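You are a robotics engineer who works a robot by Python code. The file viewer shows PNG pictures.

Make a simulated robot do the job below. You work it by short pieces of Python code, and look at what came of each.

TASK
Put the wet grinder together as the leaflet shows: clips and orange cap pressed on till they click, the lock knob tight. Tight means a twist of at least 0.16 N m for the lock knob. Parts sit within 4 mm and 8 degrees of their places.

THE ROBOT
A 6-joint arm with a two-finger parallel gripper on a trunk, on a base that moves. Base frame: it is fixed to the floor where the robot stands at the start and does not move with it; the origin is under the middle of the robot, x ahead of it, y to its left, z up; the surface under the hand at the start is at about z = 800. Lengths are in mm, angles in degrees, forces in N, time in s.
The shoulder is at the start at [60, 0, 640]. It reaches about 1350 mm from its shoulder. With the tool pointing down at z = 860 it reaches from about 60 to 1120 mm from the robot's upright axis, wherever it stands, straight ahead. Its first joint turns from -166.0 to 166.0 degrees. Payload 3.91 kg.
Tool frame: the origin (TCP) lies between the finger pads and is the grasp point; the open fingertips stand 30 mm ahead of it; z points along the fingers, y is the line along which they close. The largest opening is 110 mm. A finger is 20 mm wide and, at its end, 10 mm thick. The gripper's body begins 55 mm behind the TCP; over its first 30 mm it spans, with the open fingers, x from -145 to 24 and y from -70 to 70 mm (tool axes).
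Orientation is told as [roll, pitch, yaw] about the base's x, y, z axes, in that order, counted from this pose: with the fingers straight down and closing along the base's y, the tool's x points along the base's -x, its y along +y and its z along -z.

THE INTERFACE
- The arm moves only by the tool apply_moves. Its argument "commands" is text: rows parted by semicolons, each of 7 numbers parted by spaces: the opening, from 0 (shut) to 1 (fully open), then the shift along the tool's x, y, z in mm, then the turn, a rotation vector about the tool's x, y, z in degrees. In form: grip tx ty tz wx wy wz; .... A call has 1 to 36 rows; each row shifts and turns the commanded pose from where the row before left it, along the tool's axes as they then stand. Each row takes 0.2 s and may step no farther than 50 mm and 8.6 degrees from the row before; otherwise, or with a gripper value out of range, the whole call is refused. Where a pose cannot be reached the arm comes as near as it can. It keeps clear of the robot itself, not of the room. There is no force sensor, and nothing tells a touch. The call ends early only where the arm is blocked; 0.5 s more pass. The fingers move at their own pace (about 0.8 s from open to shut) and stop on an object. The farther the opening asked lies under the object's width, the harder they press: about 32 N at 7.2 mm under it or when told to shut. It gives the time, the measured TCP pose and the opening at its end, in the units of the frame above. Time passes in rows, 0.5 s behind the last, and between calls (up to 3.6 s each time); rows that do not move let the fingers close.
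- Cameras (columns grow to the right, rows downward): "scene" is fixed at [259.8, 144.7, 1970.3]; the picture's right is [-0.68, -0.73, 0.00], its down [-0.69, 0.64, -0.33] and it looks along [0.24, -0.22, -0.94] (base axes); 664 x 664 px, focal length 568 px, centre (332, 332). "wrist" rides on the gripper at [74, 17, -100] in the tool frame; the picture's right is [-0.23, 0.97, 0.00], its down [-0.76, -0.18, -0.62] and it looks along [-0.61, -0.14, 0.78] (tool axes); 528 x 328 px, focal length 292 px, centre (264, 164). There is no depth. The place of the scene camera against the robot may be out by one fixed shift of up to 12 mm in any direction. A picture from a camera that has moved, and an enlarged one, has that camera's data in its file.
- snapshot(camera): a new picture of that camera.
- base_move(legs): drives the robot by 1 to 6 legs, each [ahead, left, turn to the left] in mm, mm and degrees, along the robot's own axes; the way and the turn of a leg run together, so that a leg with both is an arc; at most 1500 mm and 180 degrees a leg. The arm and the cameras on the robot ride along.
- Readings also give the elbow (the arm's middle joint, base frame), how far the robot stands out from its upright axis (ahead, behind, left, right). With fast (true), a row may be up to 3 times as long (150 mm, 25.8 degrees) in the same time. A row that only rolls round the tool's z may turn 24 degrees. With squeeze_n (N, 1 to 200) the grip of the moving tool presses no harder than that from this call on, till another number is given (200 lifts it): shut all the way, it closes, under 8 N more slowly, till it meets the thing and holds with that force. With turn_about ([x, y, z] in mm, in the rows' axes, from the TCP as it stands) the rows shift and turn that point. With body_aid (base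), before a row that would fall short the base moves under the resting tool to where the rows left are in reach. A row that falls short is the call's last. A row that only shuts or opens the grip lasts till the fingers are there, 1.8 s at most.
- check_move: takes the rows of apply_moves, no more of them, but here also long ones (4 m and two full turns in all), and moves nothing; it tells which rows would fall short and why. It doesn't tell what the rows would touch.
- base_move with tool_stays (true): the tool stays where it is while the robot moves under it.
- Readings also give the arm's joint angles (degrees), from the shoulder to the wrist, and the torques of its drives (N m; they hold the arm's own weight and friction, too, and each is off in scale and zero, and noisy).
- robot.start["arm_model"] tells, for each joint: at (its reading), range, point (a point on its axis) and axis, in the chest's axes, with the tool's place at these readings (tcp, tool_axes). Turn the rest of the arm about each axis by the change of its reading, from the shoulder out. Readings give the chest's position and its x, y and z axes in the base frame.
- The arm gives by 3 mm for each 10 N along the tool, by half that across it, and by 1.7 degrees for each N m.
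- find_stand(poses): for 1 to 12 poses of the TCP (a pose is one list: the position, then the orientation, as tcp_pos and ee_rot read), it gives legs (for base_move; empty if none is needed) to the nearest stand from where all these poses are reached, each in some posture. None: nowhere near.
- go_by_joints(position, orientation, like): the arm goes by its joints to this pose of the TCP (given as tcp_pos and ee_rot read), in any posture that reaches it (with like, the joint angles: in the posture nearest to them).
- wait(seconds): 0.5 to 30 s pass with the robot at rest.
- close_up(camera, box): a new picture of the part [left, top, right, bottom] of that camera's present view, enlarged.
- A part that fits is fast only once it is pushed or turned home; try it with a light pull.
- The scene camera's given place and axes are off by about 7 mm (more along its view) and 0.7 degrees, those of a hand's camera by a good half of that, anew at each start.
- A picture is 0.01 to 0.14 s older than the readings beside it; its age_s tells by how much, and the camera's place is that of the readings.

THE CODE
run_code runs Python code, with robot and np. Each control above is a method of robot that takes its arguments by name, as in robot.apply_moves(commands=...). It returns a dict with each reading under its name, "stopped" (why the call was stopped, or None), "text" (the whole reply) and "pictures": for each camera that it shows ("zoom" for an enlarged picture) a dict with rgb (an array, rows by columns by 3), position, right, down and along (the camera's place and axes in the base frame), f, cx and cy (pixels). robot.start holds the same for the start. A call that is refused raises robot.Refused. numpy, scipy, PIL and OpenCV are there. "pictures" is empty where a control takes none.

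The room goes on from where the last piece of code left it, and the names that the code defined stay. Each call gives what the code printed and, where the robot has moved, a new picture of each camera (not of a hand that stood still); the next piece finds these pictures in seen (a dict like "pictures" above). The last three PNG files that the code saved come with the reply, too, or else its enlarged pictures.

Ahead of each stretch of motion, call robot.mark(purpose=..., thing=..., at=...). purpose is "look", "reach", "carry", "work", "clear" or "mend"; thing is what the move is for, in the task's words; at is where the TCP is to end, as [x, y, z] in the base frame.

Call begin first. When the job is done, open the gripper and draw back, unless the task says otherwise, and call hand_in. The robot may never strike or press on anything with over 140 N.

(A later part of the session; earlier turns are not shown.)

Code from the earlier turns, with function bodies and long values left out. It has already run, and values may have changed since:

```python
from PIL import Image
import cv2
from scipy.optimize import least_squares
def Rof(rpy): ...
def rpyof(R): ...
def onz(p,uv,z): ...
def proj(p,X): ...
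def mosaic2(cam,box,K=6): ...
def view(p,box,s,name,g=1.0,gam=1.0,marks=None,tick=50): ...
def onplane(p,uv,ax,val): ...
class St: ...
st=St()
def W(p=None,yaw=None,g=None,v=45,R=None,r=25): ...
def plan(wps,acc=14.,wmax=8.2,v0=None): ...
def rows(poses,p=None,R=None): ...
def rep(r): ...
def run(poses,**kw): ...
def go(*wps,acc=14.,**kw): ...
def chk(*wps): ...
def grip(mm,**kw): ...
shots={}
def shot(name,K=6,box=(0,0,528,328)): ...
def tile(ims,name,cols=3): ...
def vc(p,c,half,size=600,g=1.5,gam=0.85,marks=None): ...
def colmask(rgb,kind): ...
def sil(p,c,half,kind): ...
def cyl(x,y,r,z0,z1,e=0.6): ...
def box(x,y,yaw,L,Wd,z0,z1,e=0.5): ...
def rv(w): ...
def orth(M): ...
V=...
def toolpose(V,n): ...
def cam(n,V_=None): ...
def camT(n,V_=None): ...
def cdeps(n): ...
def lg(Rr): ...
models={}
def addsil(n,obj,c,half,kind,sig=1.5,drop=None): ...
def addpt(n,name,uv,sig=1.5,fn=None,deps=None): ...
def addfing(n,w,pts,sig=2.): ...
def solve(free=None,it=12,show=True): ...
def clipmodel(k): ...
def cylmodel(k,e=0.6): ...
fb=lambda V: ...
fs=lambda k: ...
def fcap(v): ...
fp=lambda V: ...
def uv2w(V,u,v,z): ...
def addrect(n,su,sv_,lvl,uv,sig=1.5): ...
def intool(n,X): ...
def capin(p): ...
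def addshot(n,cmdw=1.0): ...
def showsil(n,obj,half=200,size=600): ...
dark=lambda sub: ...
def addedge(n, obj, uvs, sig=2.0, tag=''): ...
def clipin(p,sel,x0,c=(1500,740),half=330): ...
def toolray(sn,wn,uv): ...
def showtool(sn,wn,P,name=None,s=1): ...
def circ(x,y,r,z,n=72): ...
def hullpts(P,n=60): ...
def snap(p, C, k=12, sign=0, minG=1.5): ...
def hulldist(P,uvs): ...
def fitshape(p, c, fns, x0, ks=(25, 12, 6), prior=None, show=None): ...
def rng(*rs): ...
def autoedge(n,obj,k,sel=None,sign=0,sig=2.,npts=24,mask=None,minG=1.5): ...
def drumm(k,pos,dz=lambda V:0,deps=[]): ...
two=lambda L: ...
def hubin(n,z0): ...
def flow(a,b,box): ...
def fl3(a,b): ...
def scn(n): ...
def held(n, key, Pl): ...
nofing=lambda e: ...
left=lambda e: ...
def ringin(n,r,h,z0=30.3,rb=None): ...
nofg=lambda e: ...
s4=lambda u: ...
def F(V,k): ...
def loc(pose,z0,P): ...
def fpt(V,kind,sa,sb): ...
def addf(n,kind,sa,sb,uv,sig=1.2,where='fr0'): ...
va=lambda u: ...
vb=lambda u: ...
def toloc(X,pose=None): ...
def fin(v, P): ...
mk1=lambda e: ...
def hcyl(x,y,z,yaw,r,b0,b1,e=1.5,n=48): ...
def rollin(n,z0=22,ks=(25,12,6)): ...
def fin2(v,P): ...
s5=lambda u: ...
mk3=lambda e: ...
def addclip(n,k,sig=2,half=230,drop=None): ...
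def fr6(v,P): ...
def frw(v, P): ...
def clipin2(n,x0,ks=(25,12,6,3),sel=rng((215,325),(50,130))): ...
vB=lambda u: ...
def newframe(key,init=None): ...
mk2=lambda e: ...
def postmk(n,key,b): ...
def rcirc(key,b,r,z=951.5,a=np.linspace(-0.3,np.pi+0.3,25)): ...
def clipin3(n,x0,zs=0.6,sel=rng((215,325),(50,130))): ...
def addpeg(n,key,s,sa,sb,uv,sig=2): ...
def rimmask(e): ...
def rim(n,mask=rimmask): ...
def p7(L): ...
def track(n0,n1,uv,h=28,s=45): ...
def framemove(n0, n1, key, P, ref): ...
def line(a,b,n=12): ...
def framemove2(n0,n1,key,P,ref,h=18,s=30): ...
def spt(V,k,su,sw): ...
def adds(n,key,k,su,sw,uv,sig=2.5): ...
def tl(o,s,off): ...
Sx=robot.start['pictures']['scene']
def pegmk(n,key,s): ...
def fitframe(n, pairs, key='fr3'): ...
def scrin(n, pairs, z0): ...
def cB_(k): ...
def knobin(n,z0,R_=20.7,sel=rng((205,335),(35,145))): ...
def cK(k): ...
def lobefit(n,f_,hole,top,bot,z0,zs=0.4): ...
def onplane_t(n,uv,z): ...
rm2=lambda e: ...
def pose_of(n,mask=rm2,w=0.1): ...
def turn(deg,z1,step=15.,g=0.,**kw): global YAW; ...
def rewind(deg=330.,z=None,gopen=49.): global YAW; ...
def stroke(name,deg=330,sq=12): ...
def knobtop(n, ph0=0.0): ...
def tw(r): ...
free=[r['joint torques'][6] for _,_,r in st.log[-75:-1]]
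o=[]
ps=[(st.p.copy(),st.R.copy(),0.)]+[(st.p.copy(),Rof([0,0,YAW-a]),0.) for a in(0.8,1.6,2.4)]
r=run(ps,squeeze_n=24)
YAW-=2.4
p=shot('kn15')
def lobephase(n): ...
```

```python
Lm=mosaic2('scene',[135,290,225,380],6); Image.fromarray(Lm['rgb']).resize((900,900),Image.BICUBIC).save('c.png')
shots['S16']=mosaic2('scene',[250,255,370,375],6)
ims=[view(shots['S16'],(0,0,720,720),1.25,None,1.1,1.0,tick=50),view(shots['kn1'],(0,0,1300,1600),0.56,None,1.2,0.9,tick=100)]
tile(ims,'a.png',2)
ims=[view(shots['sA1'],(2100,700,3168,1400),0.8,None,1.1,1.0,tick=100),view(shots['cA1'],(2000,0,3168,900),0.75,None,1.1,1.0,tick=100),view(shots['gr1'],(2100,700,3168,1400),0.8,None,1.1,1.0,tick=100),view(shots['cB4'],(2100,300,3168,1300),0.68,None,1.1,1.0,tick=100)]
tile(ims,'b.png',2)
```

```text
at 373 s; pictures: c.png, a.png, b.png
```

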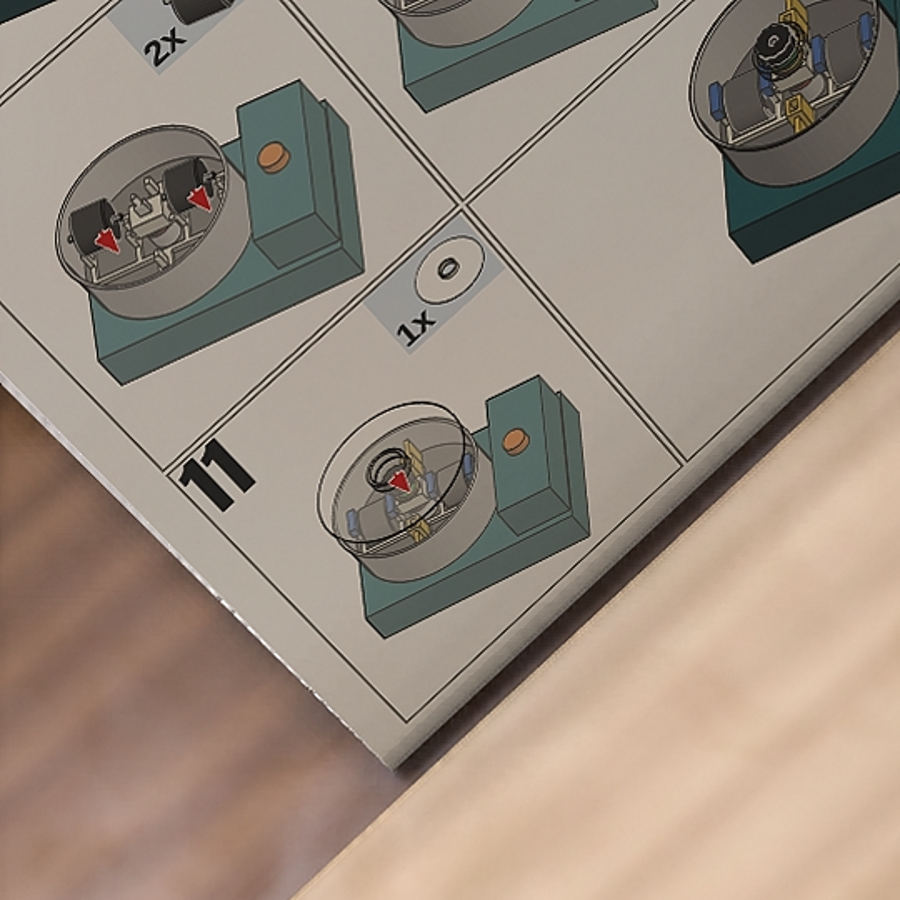

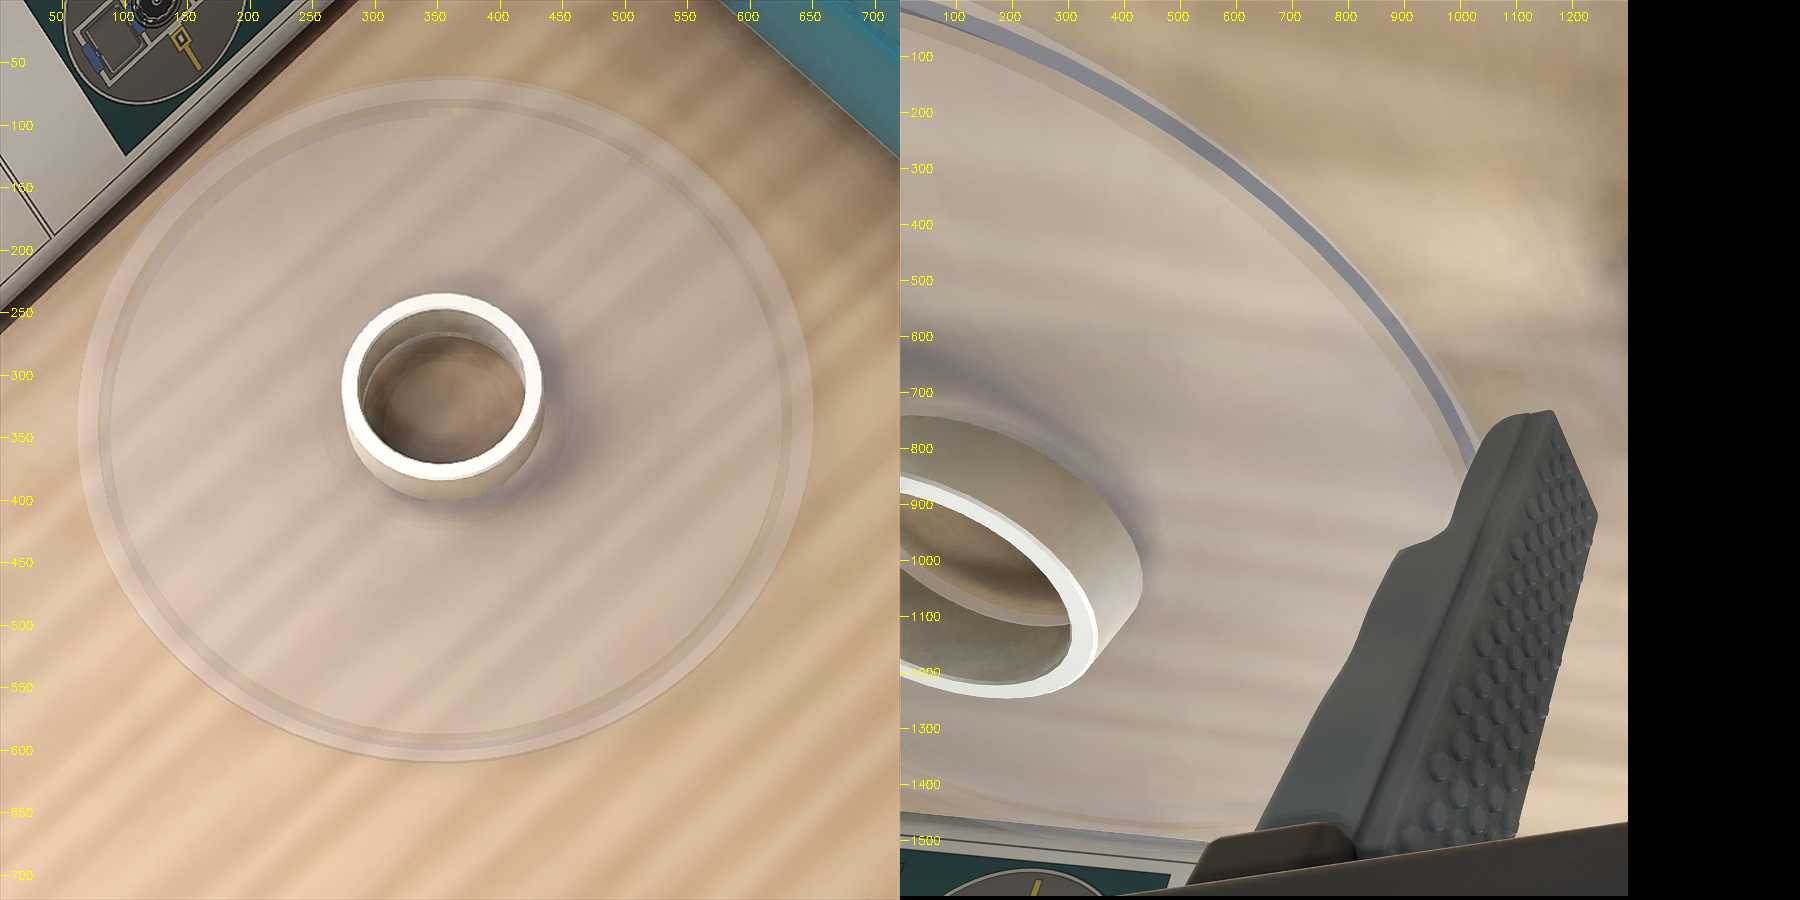

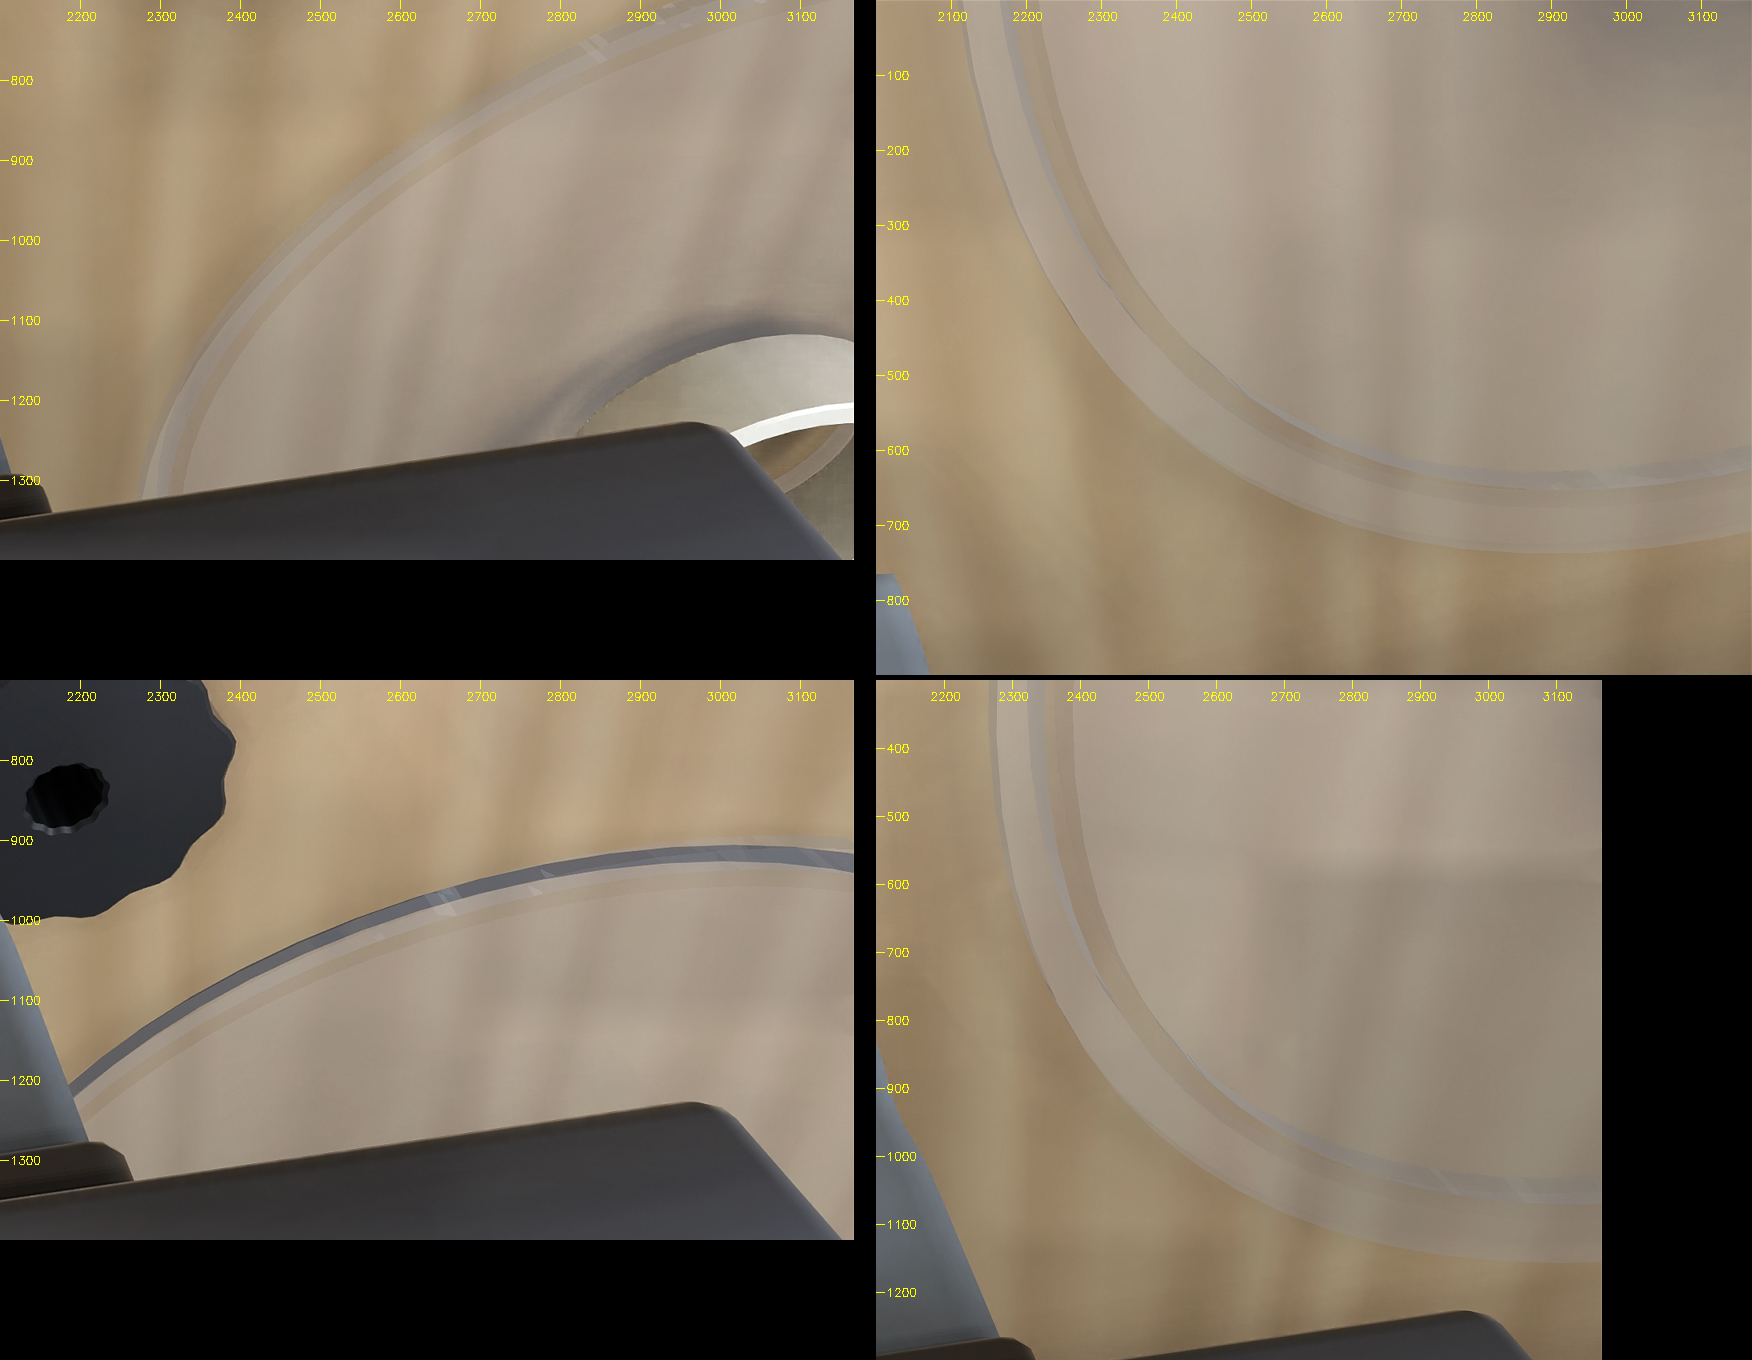

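```python
s16=tl((0,0),1.25,(0,0)); k1=tl((0,0),0.56,(900,0)); a1=tl((2100,700),0.8,(0,0)); c1_=tl((2000,0),0.75,(876,0)); g1=tl((2100,700),0.8,(0,680)); b4=tl((2100,300),0.68,(876,680))
obs={'top_o':[('S16',s16,[(341.5,386),(543,386),(442,292),(442,480.5)]),('kn1',k1,[(1000,698),(1060,690),(1091,660),(1098,635),(1060,562),(980,505),(905,476)]),('sA1',a1,[(732,432),(790,411),(850,402)])],
'top_i':[('S16',s16,[(357,386),(526,386),(442,309),(442,464)]),('kn1',k1,[(1071,632),(1040,569),(980,526),(905,494),(1000,684)]),('sA1',a1,[(748,446),(800,429),(850,421)])],
'bot_o':[('S16',s16,[(445,500)]),('kn1',k1,[(905,415),(1000,428),(1090,485),(1142,580)]),('sA1',a1,[(580,432),(650,375),(720,346),(800,334),(850,340)])],
'disc':[('S16',s16,[(76,420),(814,420),(445,75),(445,762)]),('cA1',c1_,[(1550,553),(1340,523),(1750,533),(1170,430)]),('cB4',b4,[(1560,1262),(1330,1224),(1150,1113)])],
'lip_bot':[('kn1',k1,[(1000,12),(1200,126),(1380,297),(1465,410)]),('gr1',g1,[(740,836),(850,843)])],
'lip_in_bot':[('cA1',c1_,[(1550,471),(1340,441),(1750,446)]),('cB4',b4,[(1560,1177),(1330,1138)])]}
def res(v):
    x,y,zt_,zb_,ro,ri,Rd,Rl,Ri=v; par={'top_o':(ro,zt_-0.3),'top_i':(ri,zt_),'bot_o':(ro,zb_),'disc':(Rd,zb_),'lip_bot':(Rl,V['zb'][0]),'lip_in_bot':(Ri,V['zb'][0])}; o=[]
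    for k,L in obs.items():
        for n_,f_,U in L:
            for uv in U: o.append((np.linalg.norm(onz(cam(n_),f_(uv),par[k][1])[:2]-[x,y])-par[k][0])/0.4)
    return np.array(o)
r=least_squares(res,[632,-124,845,825,29,24,107,101,98],loss='soft_l1'); lid=r.x; print(lid.round(2)); print(r.fun.round(1))
```

```text
[ 633.26 -124.03  838.9   821.43   28.75   24.11  106.89  102.65   97.93]
[ 0.1  0.5  1.1  0.9 -0.1  0.2 -1.  -0.2 -0.5 -1.6 -1.3  0.9  1.5  0.5  0.5 -0.1 -1.   0.2 -0.4 -0.1 -1.5  0.4  0.3 -0.3  0.2  1.1 -0.5  0.6  2.9  0.7 -0.9
 -0.7 -0.2 -0.3 -0.7 -0.3 -0.1  1.1  0.6  1.4 -1.5 -0.4 -1.1  0.2  1.  -0.2 -1.   1.6 -0.2 -3.8 -0.1  0.3  0.2 -1.5  0.4 -1.2  0.9  0.6]
at 373 s; pictures: none, as the robot has not moved
```

```python
for z in(880,920,960,1000,1040):
    a,b=onz(Sx,(81,272),z),onz(Sx,(251,127),z); print(z,a.round(0),b.round(0),np.linalg.norm(a-b).round(0))
lc=lid[:2].copy(); xy=st.p[:2].copy()
wps=[W([*xy,1062],v=14,r=4),W([*xy,1088],r=16),W([lc[0],lc[1]-90,1075],yaw=-176,g=72,r=60),W([lc[0],lc[1]-1,975],yaw=-170,r=30),W([lc[0],lc[1]-1,892])]
chk(*wps,W([lc[0],lc[1],853]),W([lc[0],lc[1],1100]),W([*xy,1100]),W([*xy,1034]))
```

```text
880 [998. 185. 880.] [1038. -318.  880.] 504.0
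920 [970. 183. 920.] [1010. -301.  920.] 486.0
960 [943. 182. 960.] [ 981. -284.  960.] 467.0
1000 [ 916.  180. 1000.] [ 952. -267. 1000.] 449.0
1040 [ 889.  179. 1040.] [ 924. -250. 1040.] 430.0
31 rows; every row is in reach
at 373 s; pictures: scene, wrist
```

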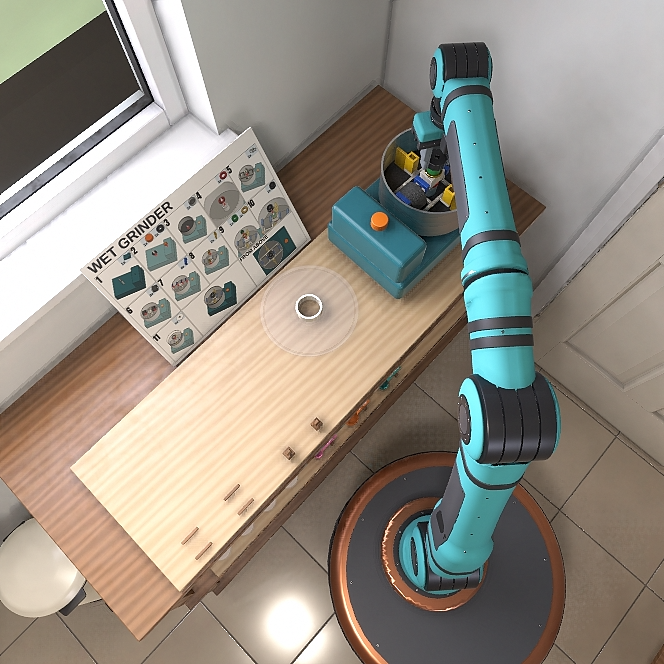

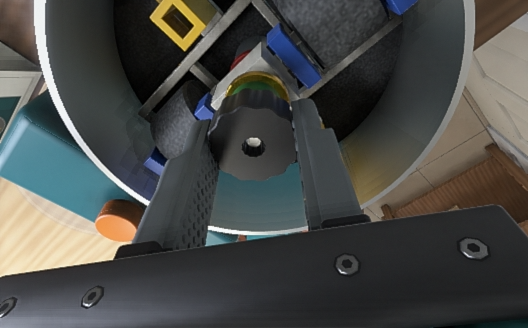

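```python
robot.mark(purpose='clear',thing='lock knob',at=[float(xy[0]),float(xy[1]),1085.])
grip(52)
robot.mark(purpose='reach',thing='lid',at=[float(lc[0]),float(lc[1]),854.])
go(*wps)
p=shot('li1'); n='li1'; addshot(n,0.5); solve(free=['T_'+n],show=False)
lidfn=lambda v:cyl(v[0],v[1],28.75,821.4,838.9,0.4)
view(p,(0,0,3168,1968),0.4,'a.png',1.0,1.0,marks=proj(cam(n),lidfn(lc))[::4],tick=200)
shots['S17']=mosaic2('scene',[375,120,495,240],6)
view(shots['S17'],(0,0,720,720),1.4,'b.png',1.2,0.9,tick=100)
```

```text
t 373.5 tcp [632.1, -471.8, 1046.5] [0.1, 0.0, 149.9] w 52.5 | cmd [ 632.3  -472.1  1047.01] [  0.    0.  149.6] | d [-0.2   0.3  -0.51] | stopped None
   q [39.6, 14.2, 0.0, 75.2, 0.0, 90.5, 170.5] tq [1.61, -39.86, 1.44, -17.54, 0.04, -0.03, -0.38]
t 377.8 tcp [633.2, -124.0, 890.8] [0.1, -0.2, -169.9] w 72.1 | cmd [ 633.26 -125.03  892.  ] [   0.    0. -170.] | d [-0.06  1.03 -1.2 ] | stopped None
   q [12.2, 0.5, 0.0, 108.4, -0.2, 71.0, 157.8] tq [1.17, -24.62, 1.76, -17.58, -0.05, -0.14, -0.4]
cam in tool [ 74.18  18.02 -99.83] in cmd [ 74.68  16.69 -98.4 ]
at 378 s; pictures: scene, wrist, a.png, b.png
```

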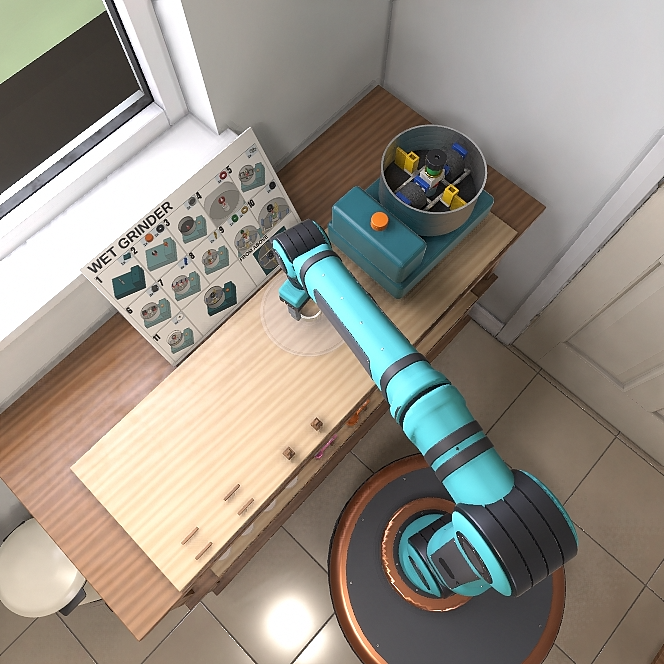

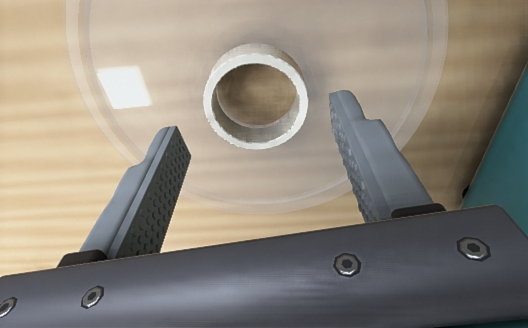

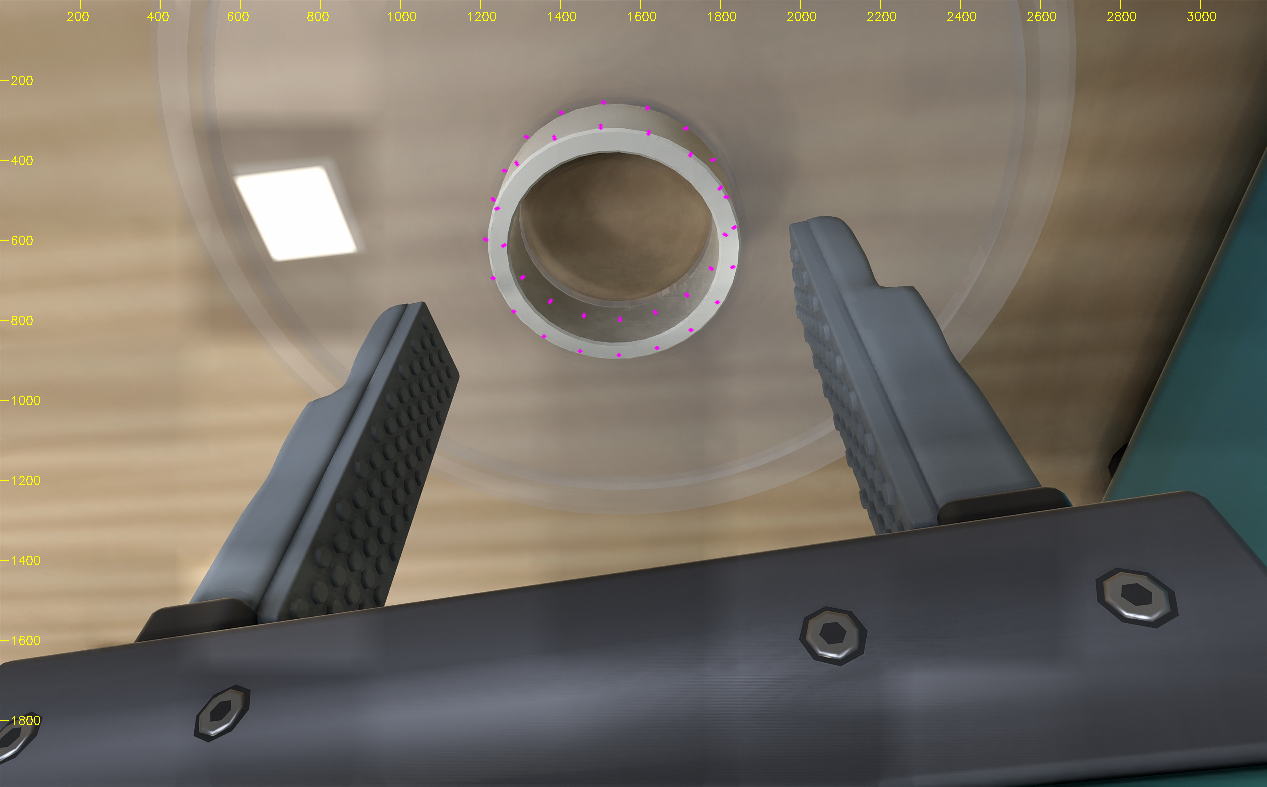

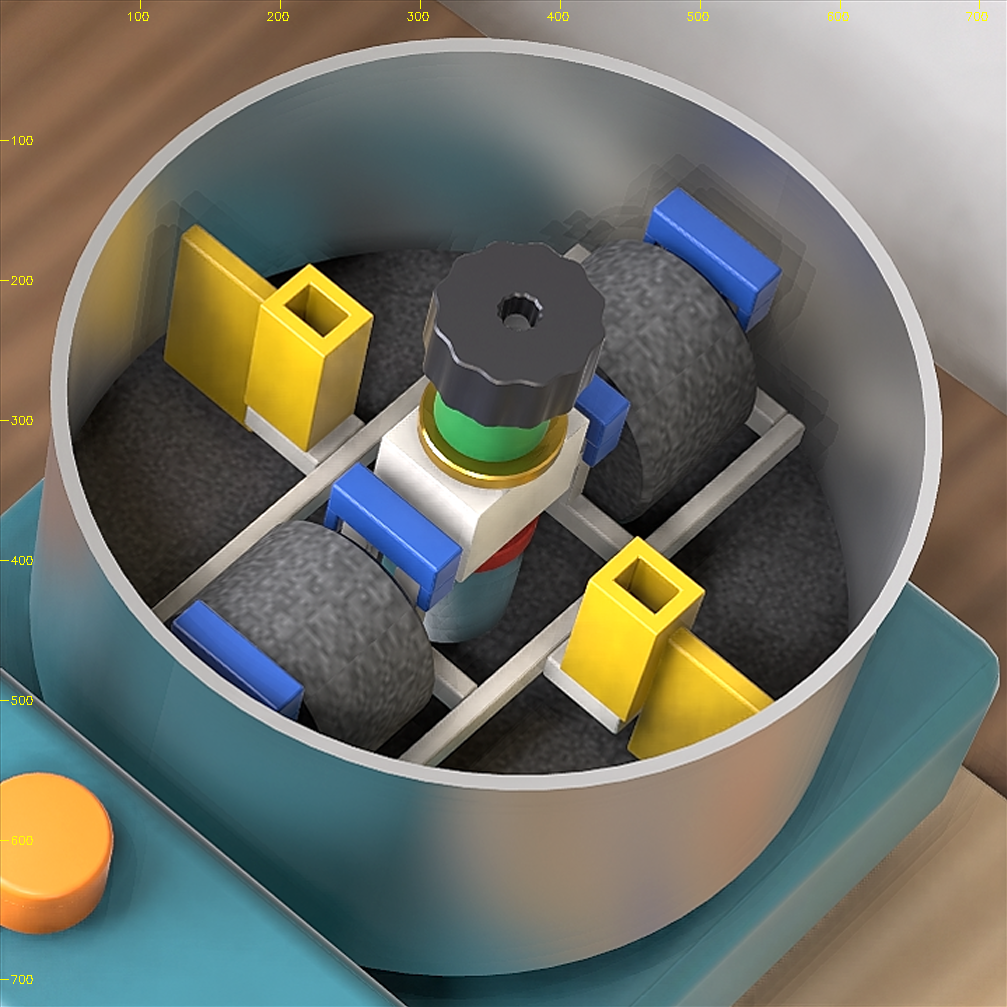

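```python
def collarin(n,x0,ks=(14,7,4),sel=None):
    fns=[(lambda v:cyl(v[0],v[1],28.75,v[2],v[2]+17.5,0.4),sel,0),(lambda v:circ(v[0],v[1],24.1,v[2]) ,sel,0)]
    return fitshape(shots[n],camT(n),fns,x0,ks=ks,prior=lambda v:np.r_[(v[2]-x0[2])/0.3])
e=intool(n,[*lc,838.9]); print(e)
vl,E=collarin(n,list(e))
ims=[vc(p,(1530,580),380,700,g=1.1,marks=np.concatenate(E))]
assert np.abs(vl[:2]).max()<3
d=st.R@[0.8*vl[0],0.8*vl[1],0]; xy=st.p[:2]+d[:2]; zg=st.p[2]-(vl[2]-14.6); print(zg)
go(W([*xy,878],v=10,r=3,g=68),W([*xy,zg],v=8))
grip(0,squeeze_n=26)
p=shot('li2'); vl2,E=collarin('li2',[0,0,14.6],ks=(22,10,4),sel=rng((205,335),(35,145)))
ims.append(vc(p,(1520,830),460,700,g=1.1,marks=np.concatenate(E))); tile(ims,'a.png',2)
```

```text
[ 0.68 -0.65 52.  ]
fit [ 0.31 -0.12 51.13] med res 1.2 n 120
crop origin (1150, 200) scale 0.9210526315789473
855.4651564584261
t 379.2 tcp [633.2, -125.5, 853.4] [0.0, -0.3, -169.9] w 68.3 | cmd [ 633.48 -124.89  855.47] [   0.    0. -170.] | d [-0.28 -0.61 -2.07] | stopped None
   q [12.3, 1.6, 0.0, 111.3, -0.1, 67.2, 157.6] tq [0.57, -26.37, 1.48, -17.3, 0.0, -0.06, -0.41]
t 379.9 tcp [633.7, -124.0, 854.6] [0.4, -0.1, -170.0] w 57.2 | cmd [ 633.48 -124.89  855.47] [   0.    0. -170.] | d [ 0.22  0.89 -0.87] | stopped None
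   q [12.2, 1.5, 0.0, 111.4, -0.4, 66.9, 157.9] tq [-0.3, -25.91, 1.55, -16.68, 0.01, -0.21, -0.33]
cam in tool [ 73.83  18.11 -99.11] in cmd [ 74.37  16.57 -98.23]
fit [ 0.85  0.08 13.68] med res 0.88 n 77
crop origin (1060, 370) scale 0.7608695652173914
at 380 s; pictures: scene, wrist, a.png
```

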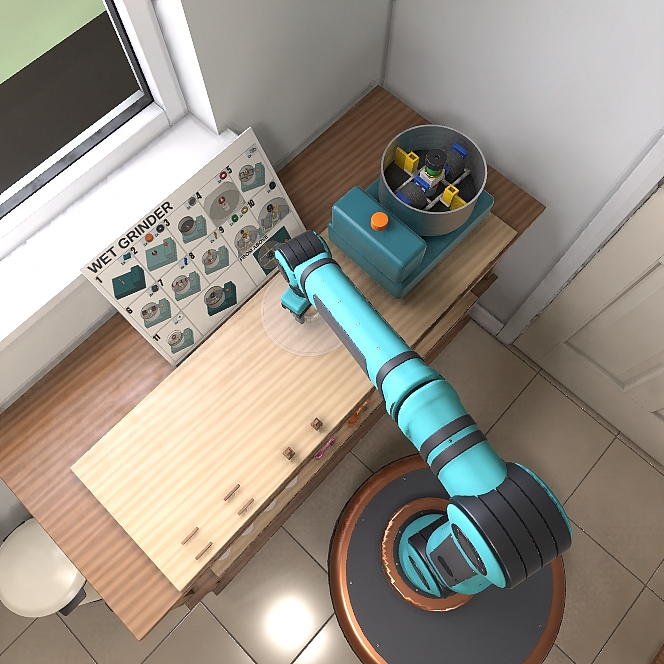

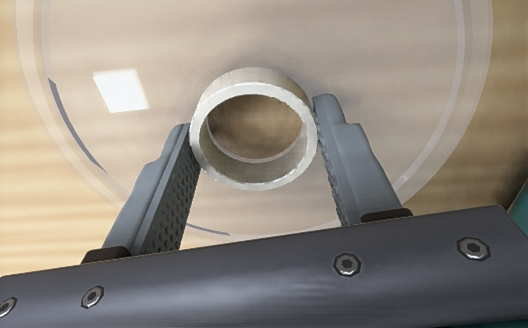

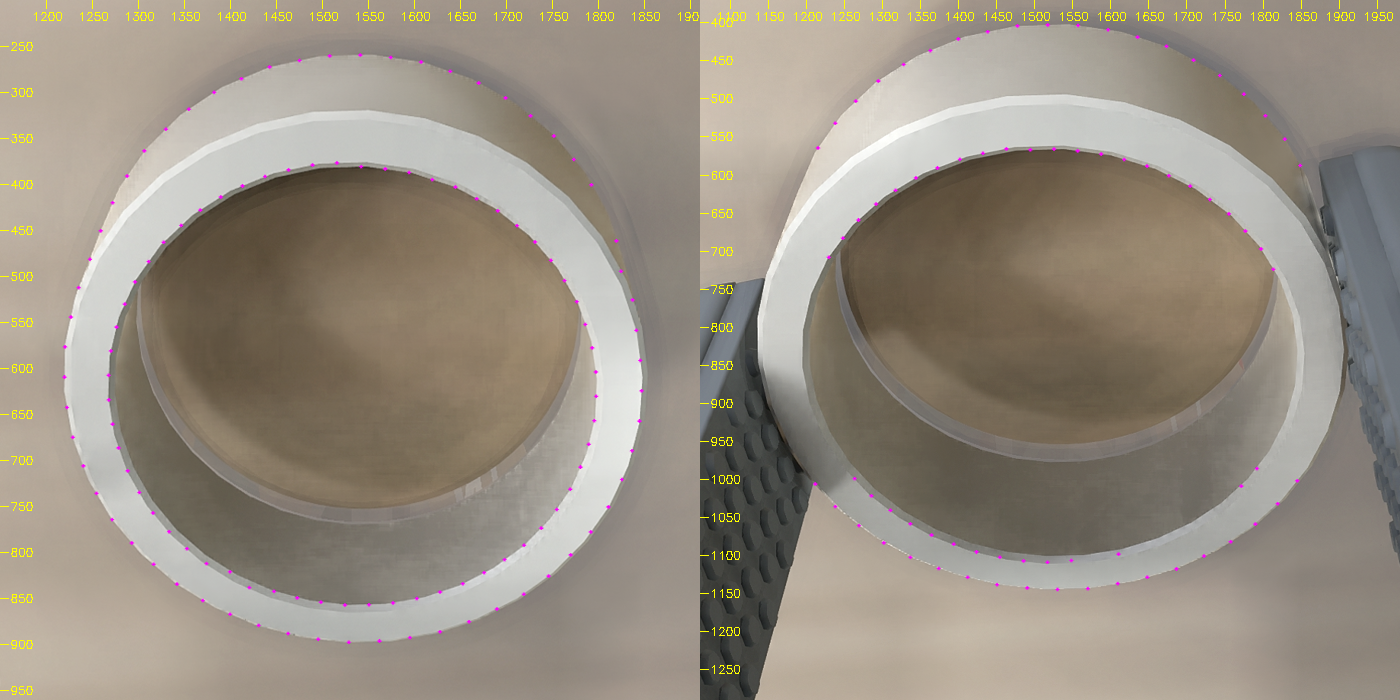

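```python
dc=np.array([632.35,-471.3]); print(V['dseat'])
xy=dc+[0.3,-0.9]-(st.R@[0.7,0,0])[:2]
robot.mark(purpose='carry',thing='lid',at=[float(xy[0]),float(xy[1]),1035.5])
p0=st.p.copy()
go(W([p0[0],p0[1],880],v=14,r=2),W([p0[0],p0[1],1085],v=38,r=70),W([xy[0],xy[1],1102],v=38,r=14),W([xy[0],xy[1],1082],v=10),acc=10)
p=shot('li3'); n='li3'; addshot(n,0.3); solve(free=['T_'+n],show=False)
vl3,E=collarin(n,[0.85,0,13.7],ks=(10,4),sel=rng((205,335),(35,145)))
mk=np.concatenate([proj(cam(n),circ(*dc,107,999.7)),proj(cam(n),circ(*dc,103,999.7))])
view(p,(0,0,3168,1968),0.5,'a.png',1.2,0.9,marks=mk,tick=200)
```

```text
[ 632.27 -471.95   91.37]
t 384.7 tcp [631.5, -471.3, 1082.0] [0.4, -0.1, -170.0] w 57.2 | cmd [ 631.96 -472.32 1082.  ] [   0.    0. -170.] | d [-0.46  1.02  0.  ] | stopped None
   q [39.6, 14.5, 0.0, 71.1, -0.2, 94.1, 130.3] tq [0.71, -40.05, 1.02, -17.99, -0.1, -0.11, -0.31]
cam in tool [ 73.79  18.3  -99.  ] in cmd [ 73.69  16.53 -99.  ]
fit [ 0.91  0.09 13.56] med res 1.13 n 77
at 385 s; pictures: scene, wrist, a.png
```

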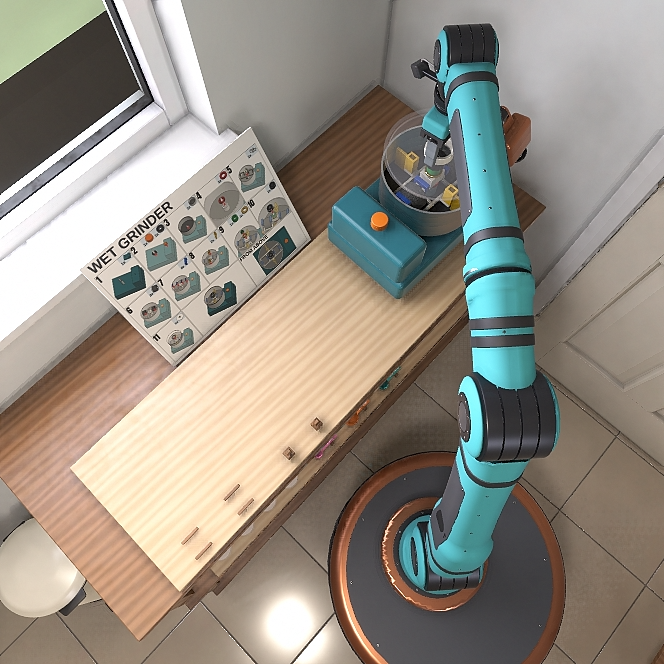

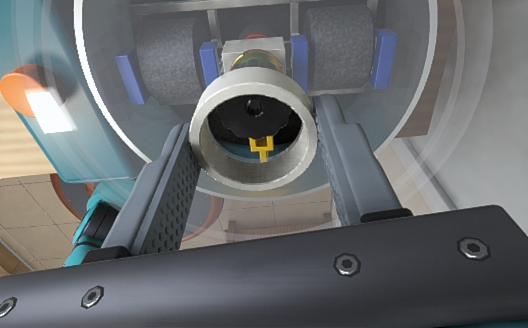

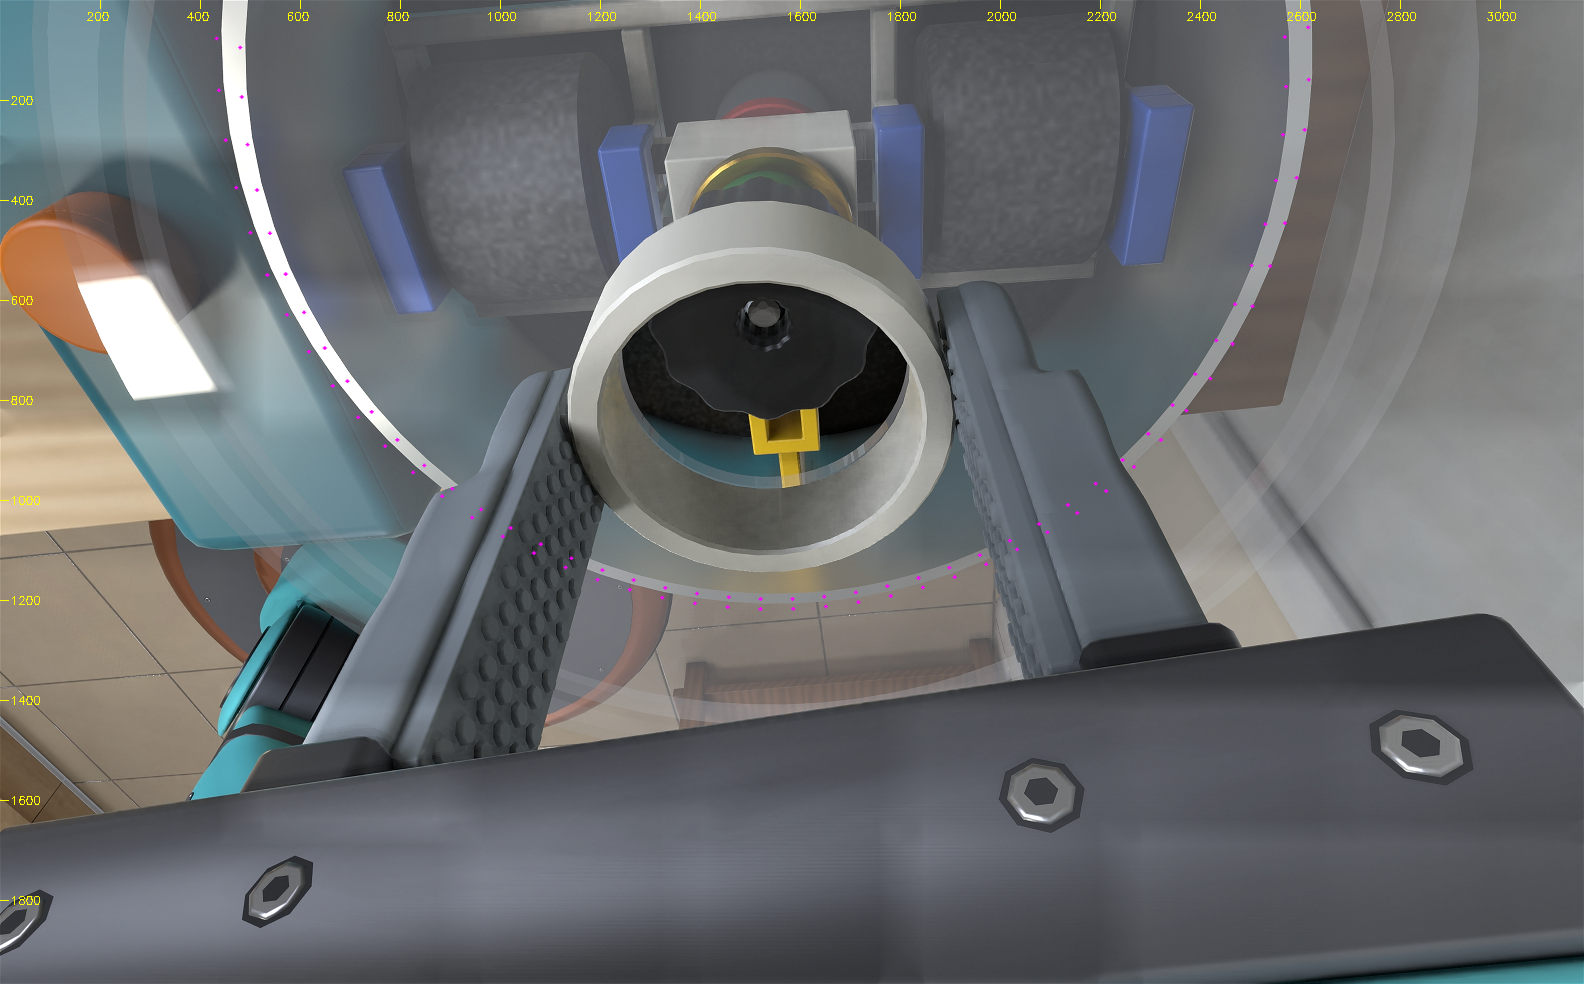

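```python
rm3=lambda e:((e[:,1]<930)&((e[:,0]<900)|(e[:,0]>2250)))|((e[:,0]>1250)&(e[:,0]<1900)&(e[:,1]>1150)&(e[:,1]<1400))
E=rim(n,rm3); solve(free=['T_'+n])
rc=models['dsri'][0](V).mean(0); print(rc, 'rim centre in tool',intool(n,rc), toolpose(V,n)[0])
ims=[]
for k in('li2','li3'):
    for bx in((0,0,520,520),(2600,0,3120,520),(1250,1180,1900,1500)):
        mk=np.concatenate([proj(camT(k),circ(0.6,0.1,r_,z_,240)) for r_,z_ in((107,32.7),(102,41.7))])
        ims.append(view(shots[k],bx,1.0 if bx[2]-bx[0]<600 else 0.8,None,1.0,1.0,marks=mk,tick=100))
ims=[np.clip((i.astype(float)-np.median(i))*2+128,0,255).astype(np.uint8) for i in ims]
tile(ims,'a.png',3)
```

```text
T_li3 [-1.55  0.62  0.06 -0.21  0.13  0.03] +- [0.3  0.25 0.1  0.1  0.1  0.11]
large: {}
[ 632.27 -471.95  999.28] rim centre in tool [ 2.02  0.31 82.77] [ 630.41 -471.7  1082.06]
at 385 s; pictures: a.png
```

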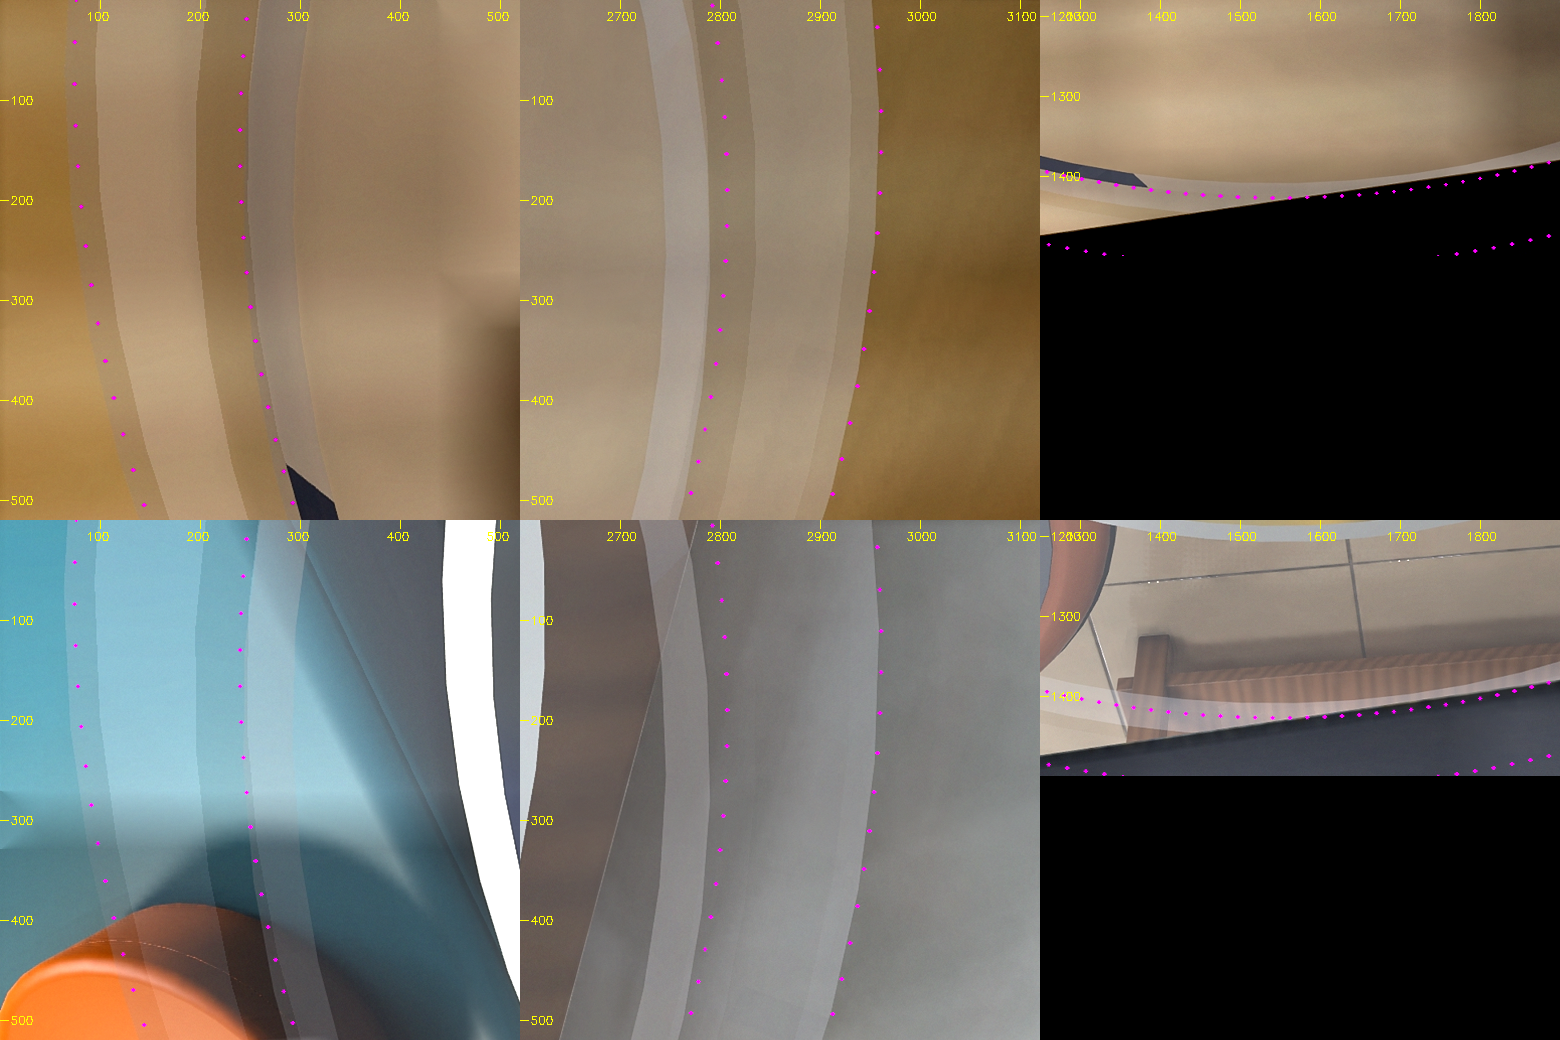

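```python
d=st.R@[1.05,0.4,0]; xy=st.p[:2]+d[:2]
go(W([*xy,1076],v=4,r=2),W([*xy,1045],v=7))
p=shot('li4'); n='li4'; addshot(n,0.2); solve(free=['T_'+n],show=False)
mk=np.concatenate([proj(cam(n),circ(*rc[:2],107,999.3)),proj(cam(n),circ(*rc[:2],103,999.3))])
view(p,(0,0,3168,1968),0.5,'a.png',1.2,0.9,marks=mk,tick=200)
vk=intool(n,np.r_[632.05,-471.15,1034.2]); print(vk)
tile([vc(p,(1530,830),380,800,g=2.2,gam=0.75,marks=proj(camT(n),np.array([vk])))],'b.png',1)
```

```text
t 386.6 tcp [633.7, -471.2, 1044.8] [0.4, -0.1, -170.0] w 57.2 | cmd [ 633.06 -472.53 1045.  ] [   0.    0. -170.] | d [ 0.64  1.33 -0.2 ] | stopped None
   q [39.4, 14.1, 0.0, 75.6, -0.2, 89.9, 130.5] tq [0.86, -40.65, 1.13, -18.85, -0.14, -0.27, -0.24]
cam in tool [ 72.43  16.84 -98.01] in cmd [ 73.46  14.95 -97.8 ]
[-0.22 -0.15  9.44]
crop origin (1150, 450) scale 1.0526315789473684
at 387 s; pictures: scene, wrist, a.png, b.png
```

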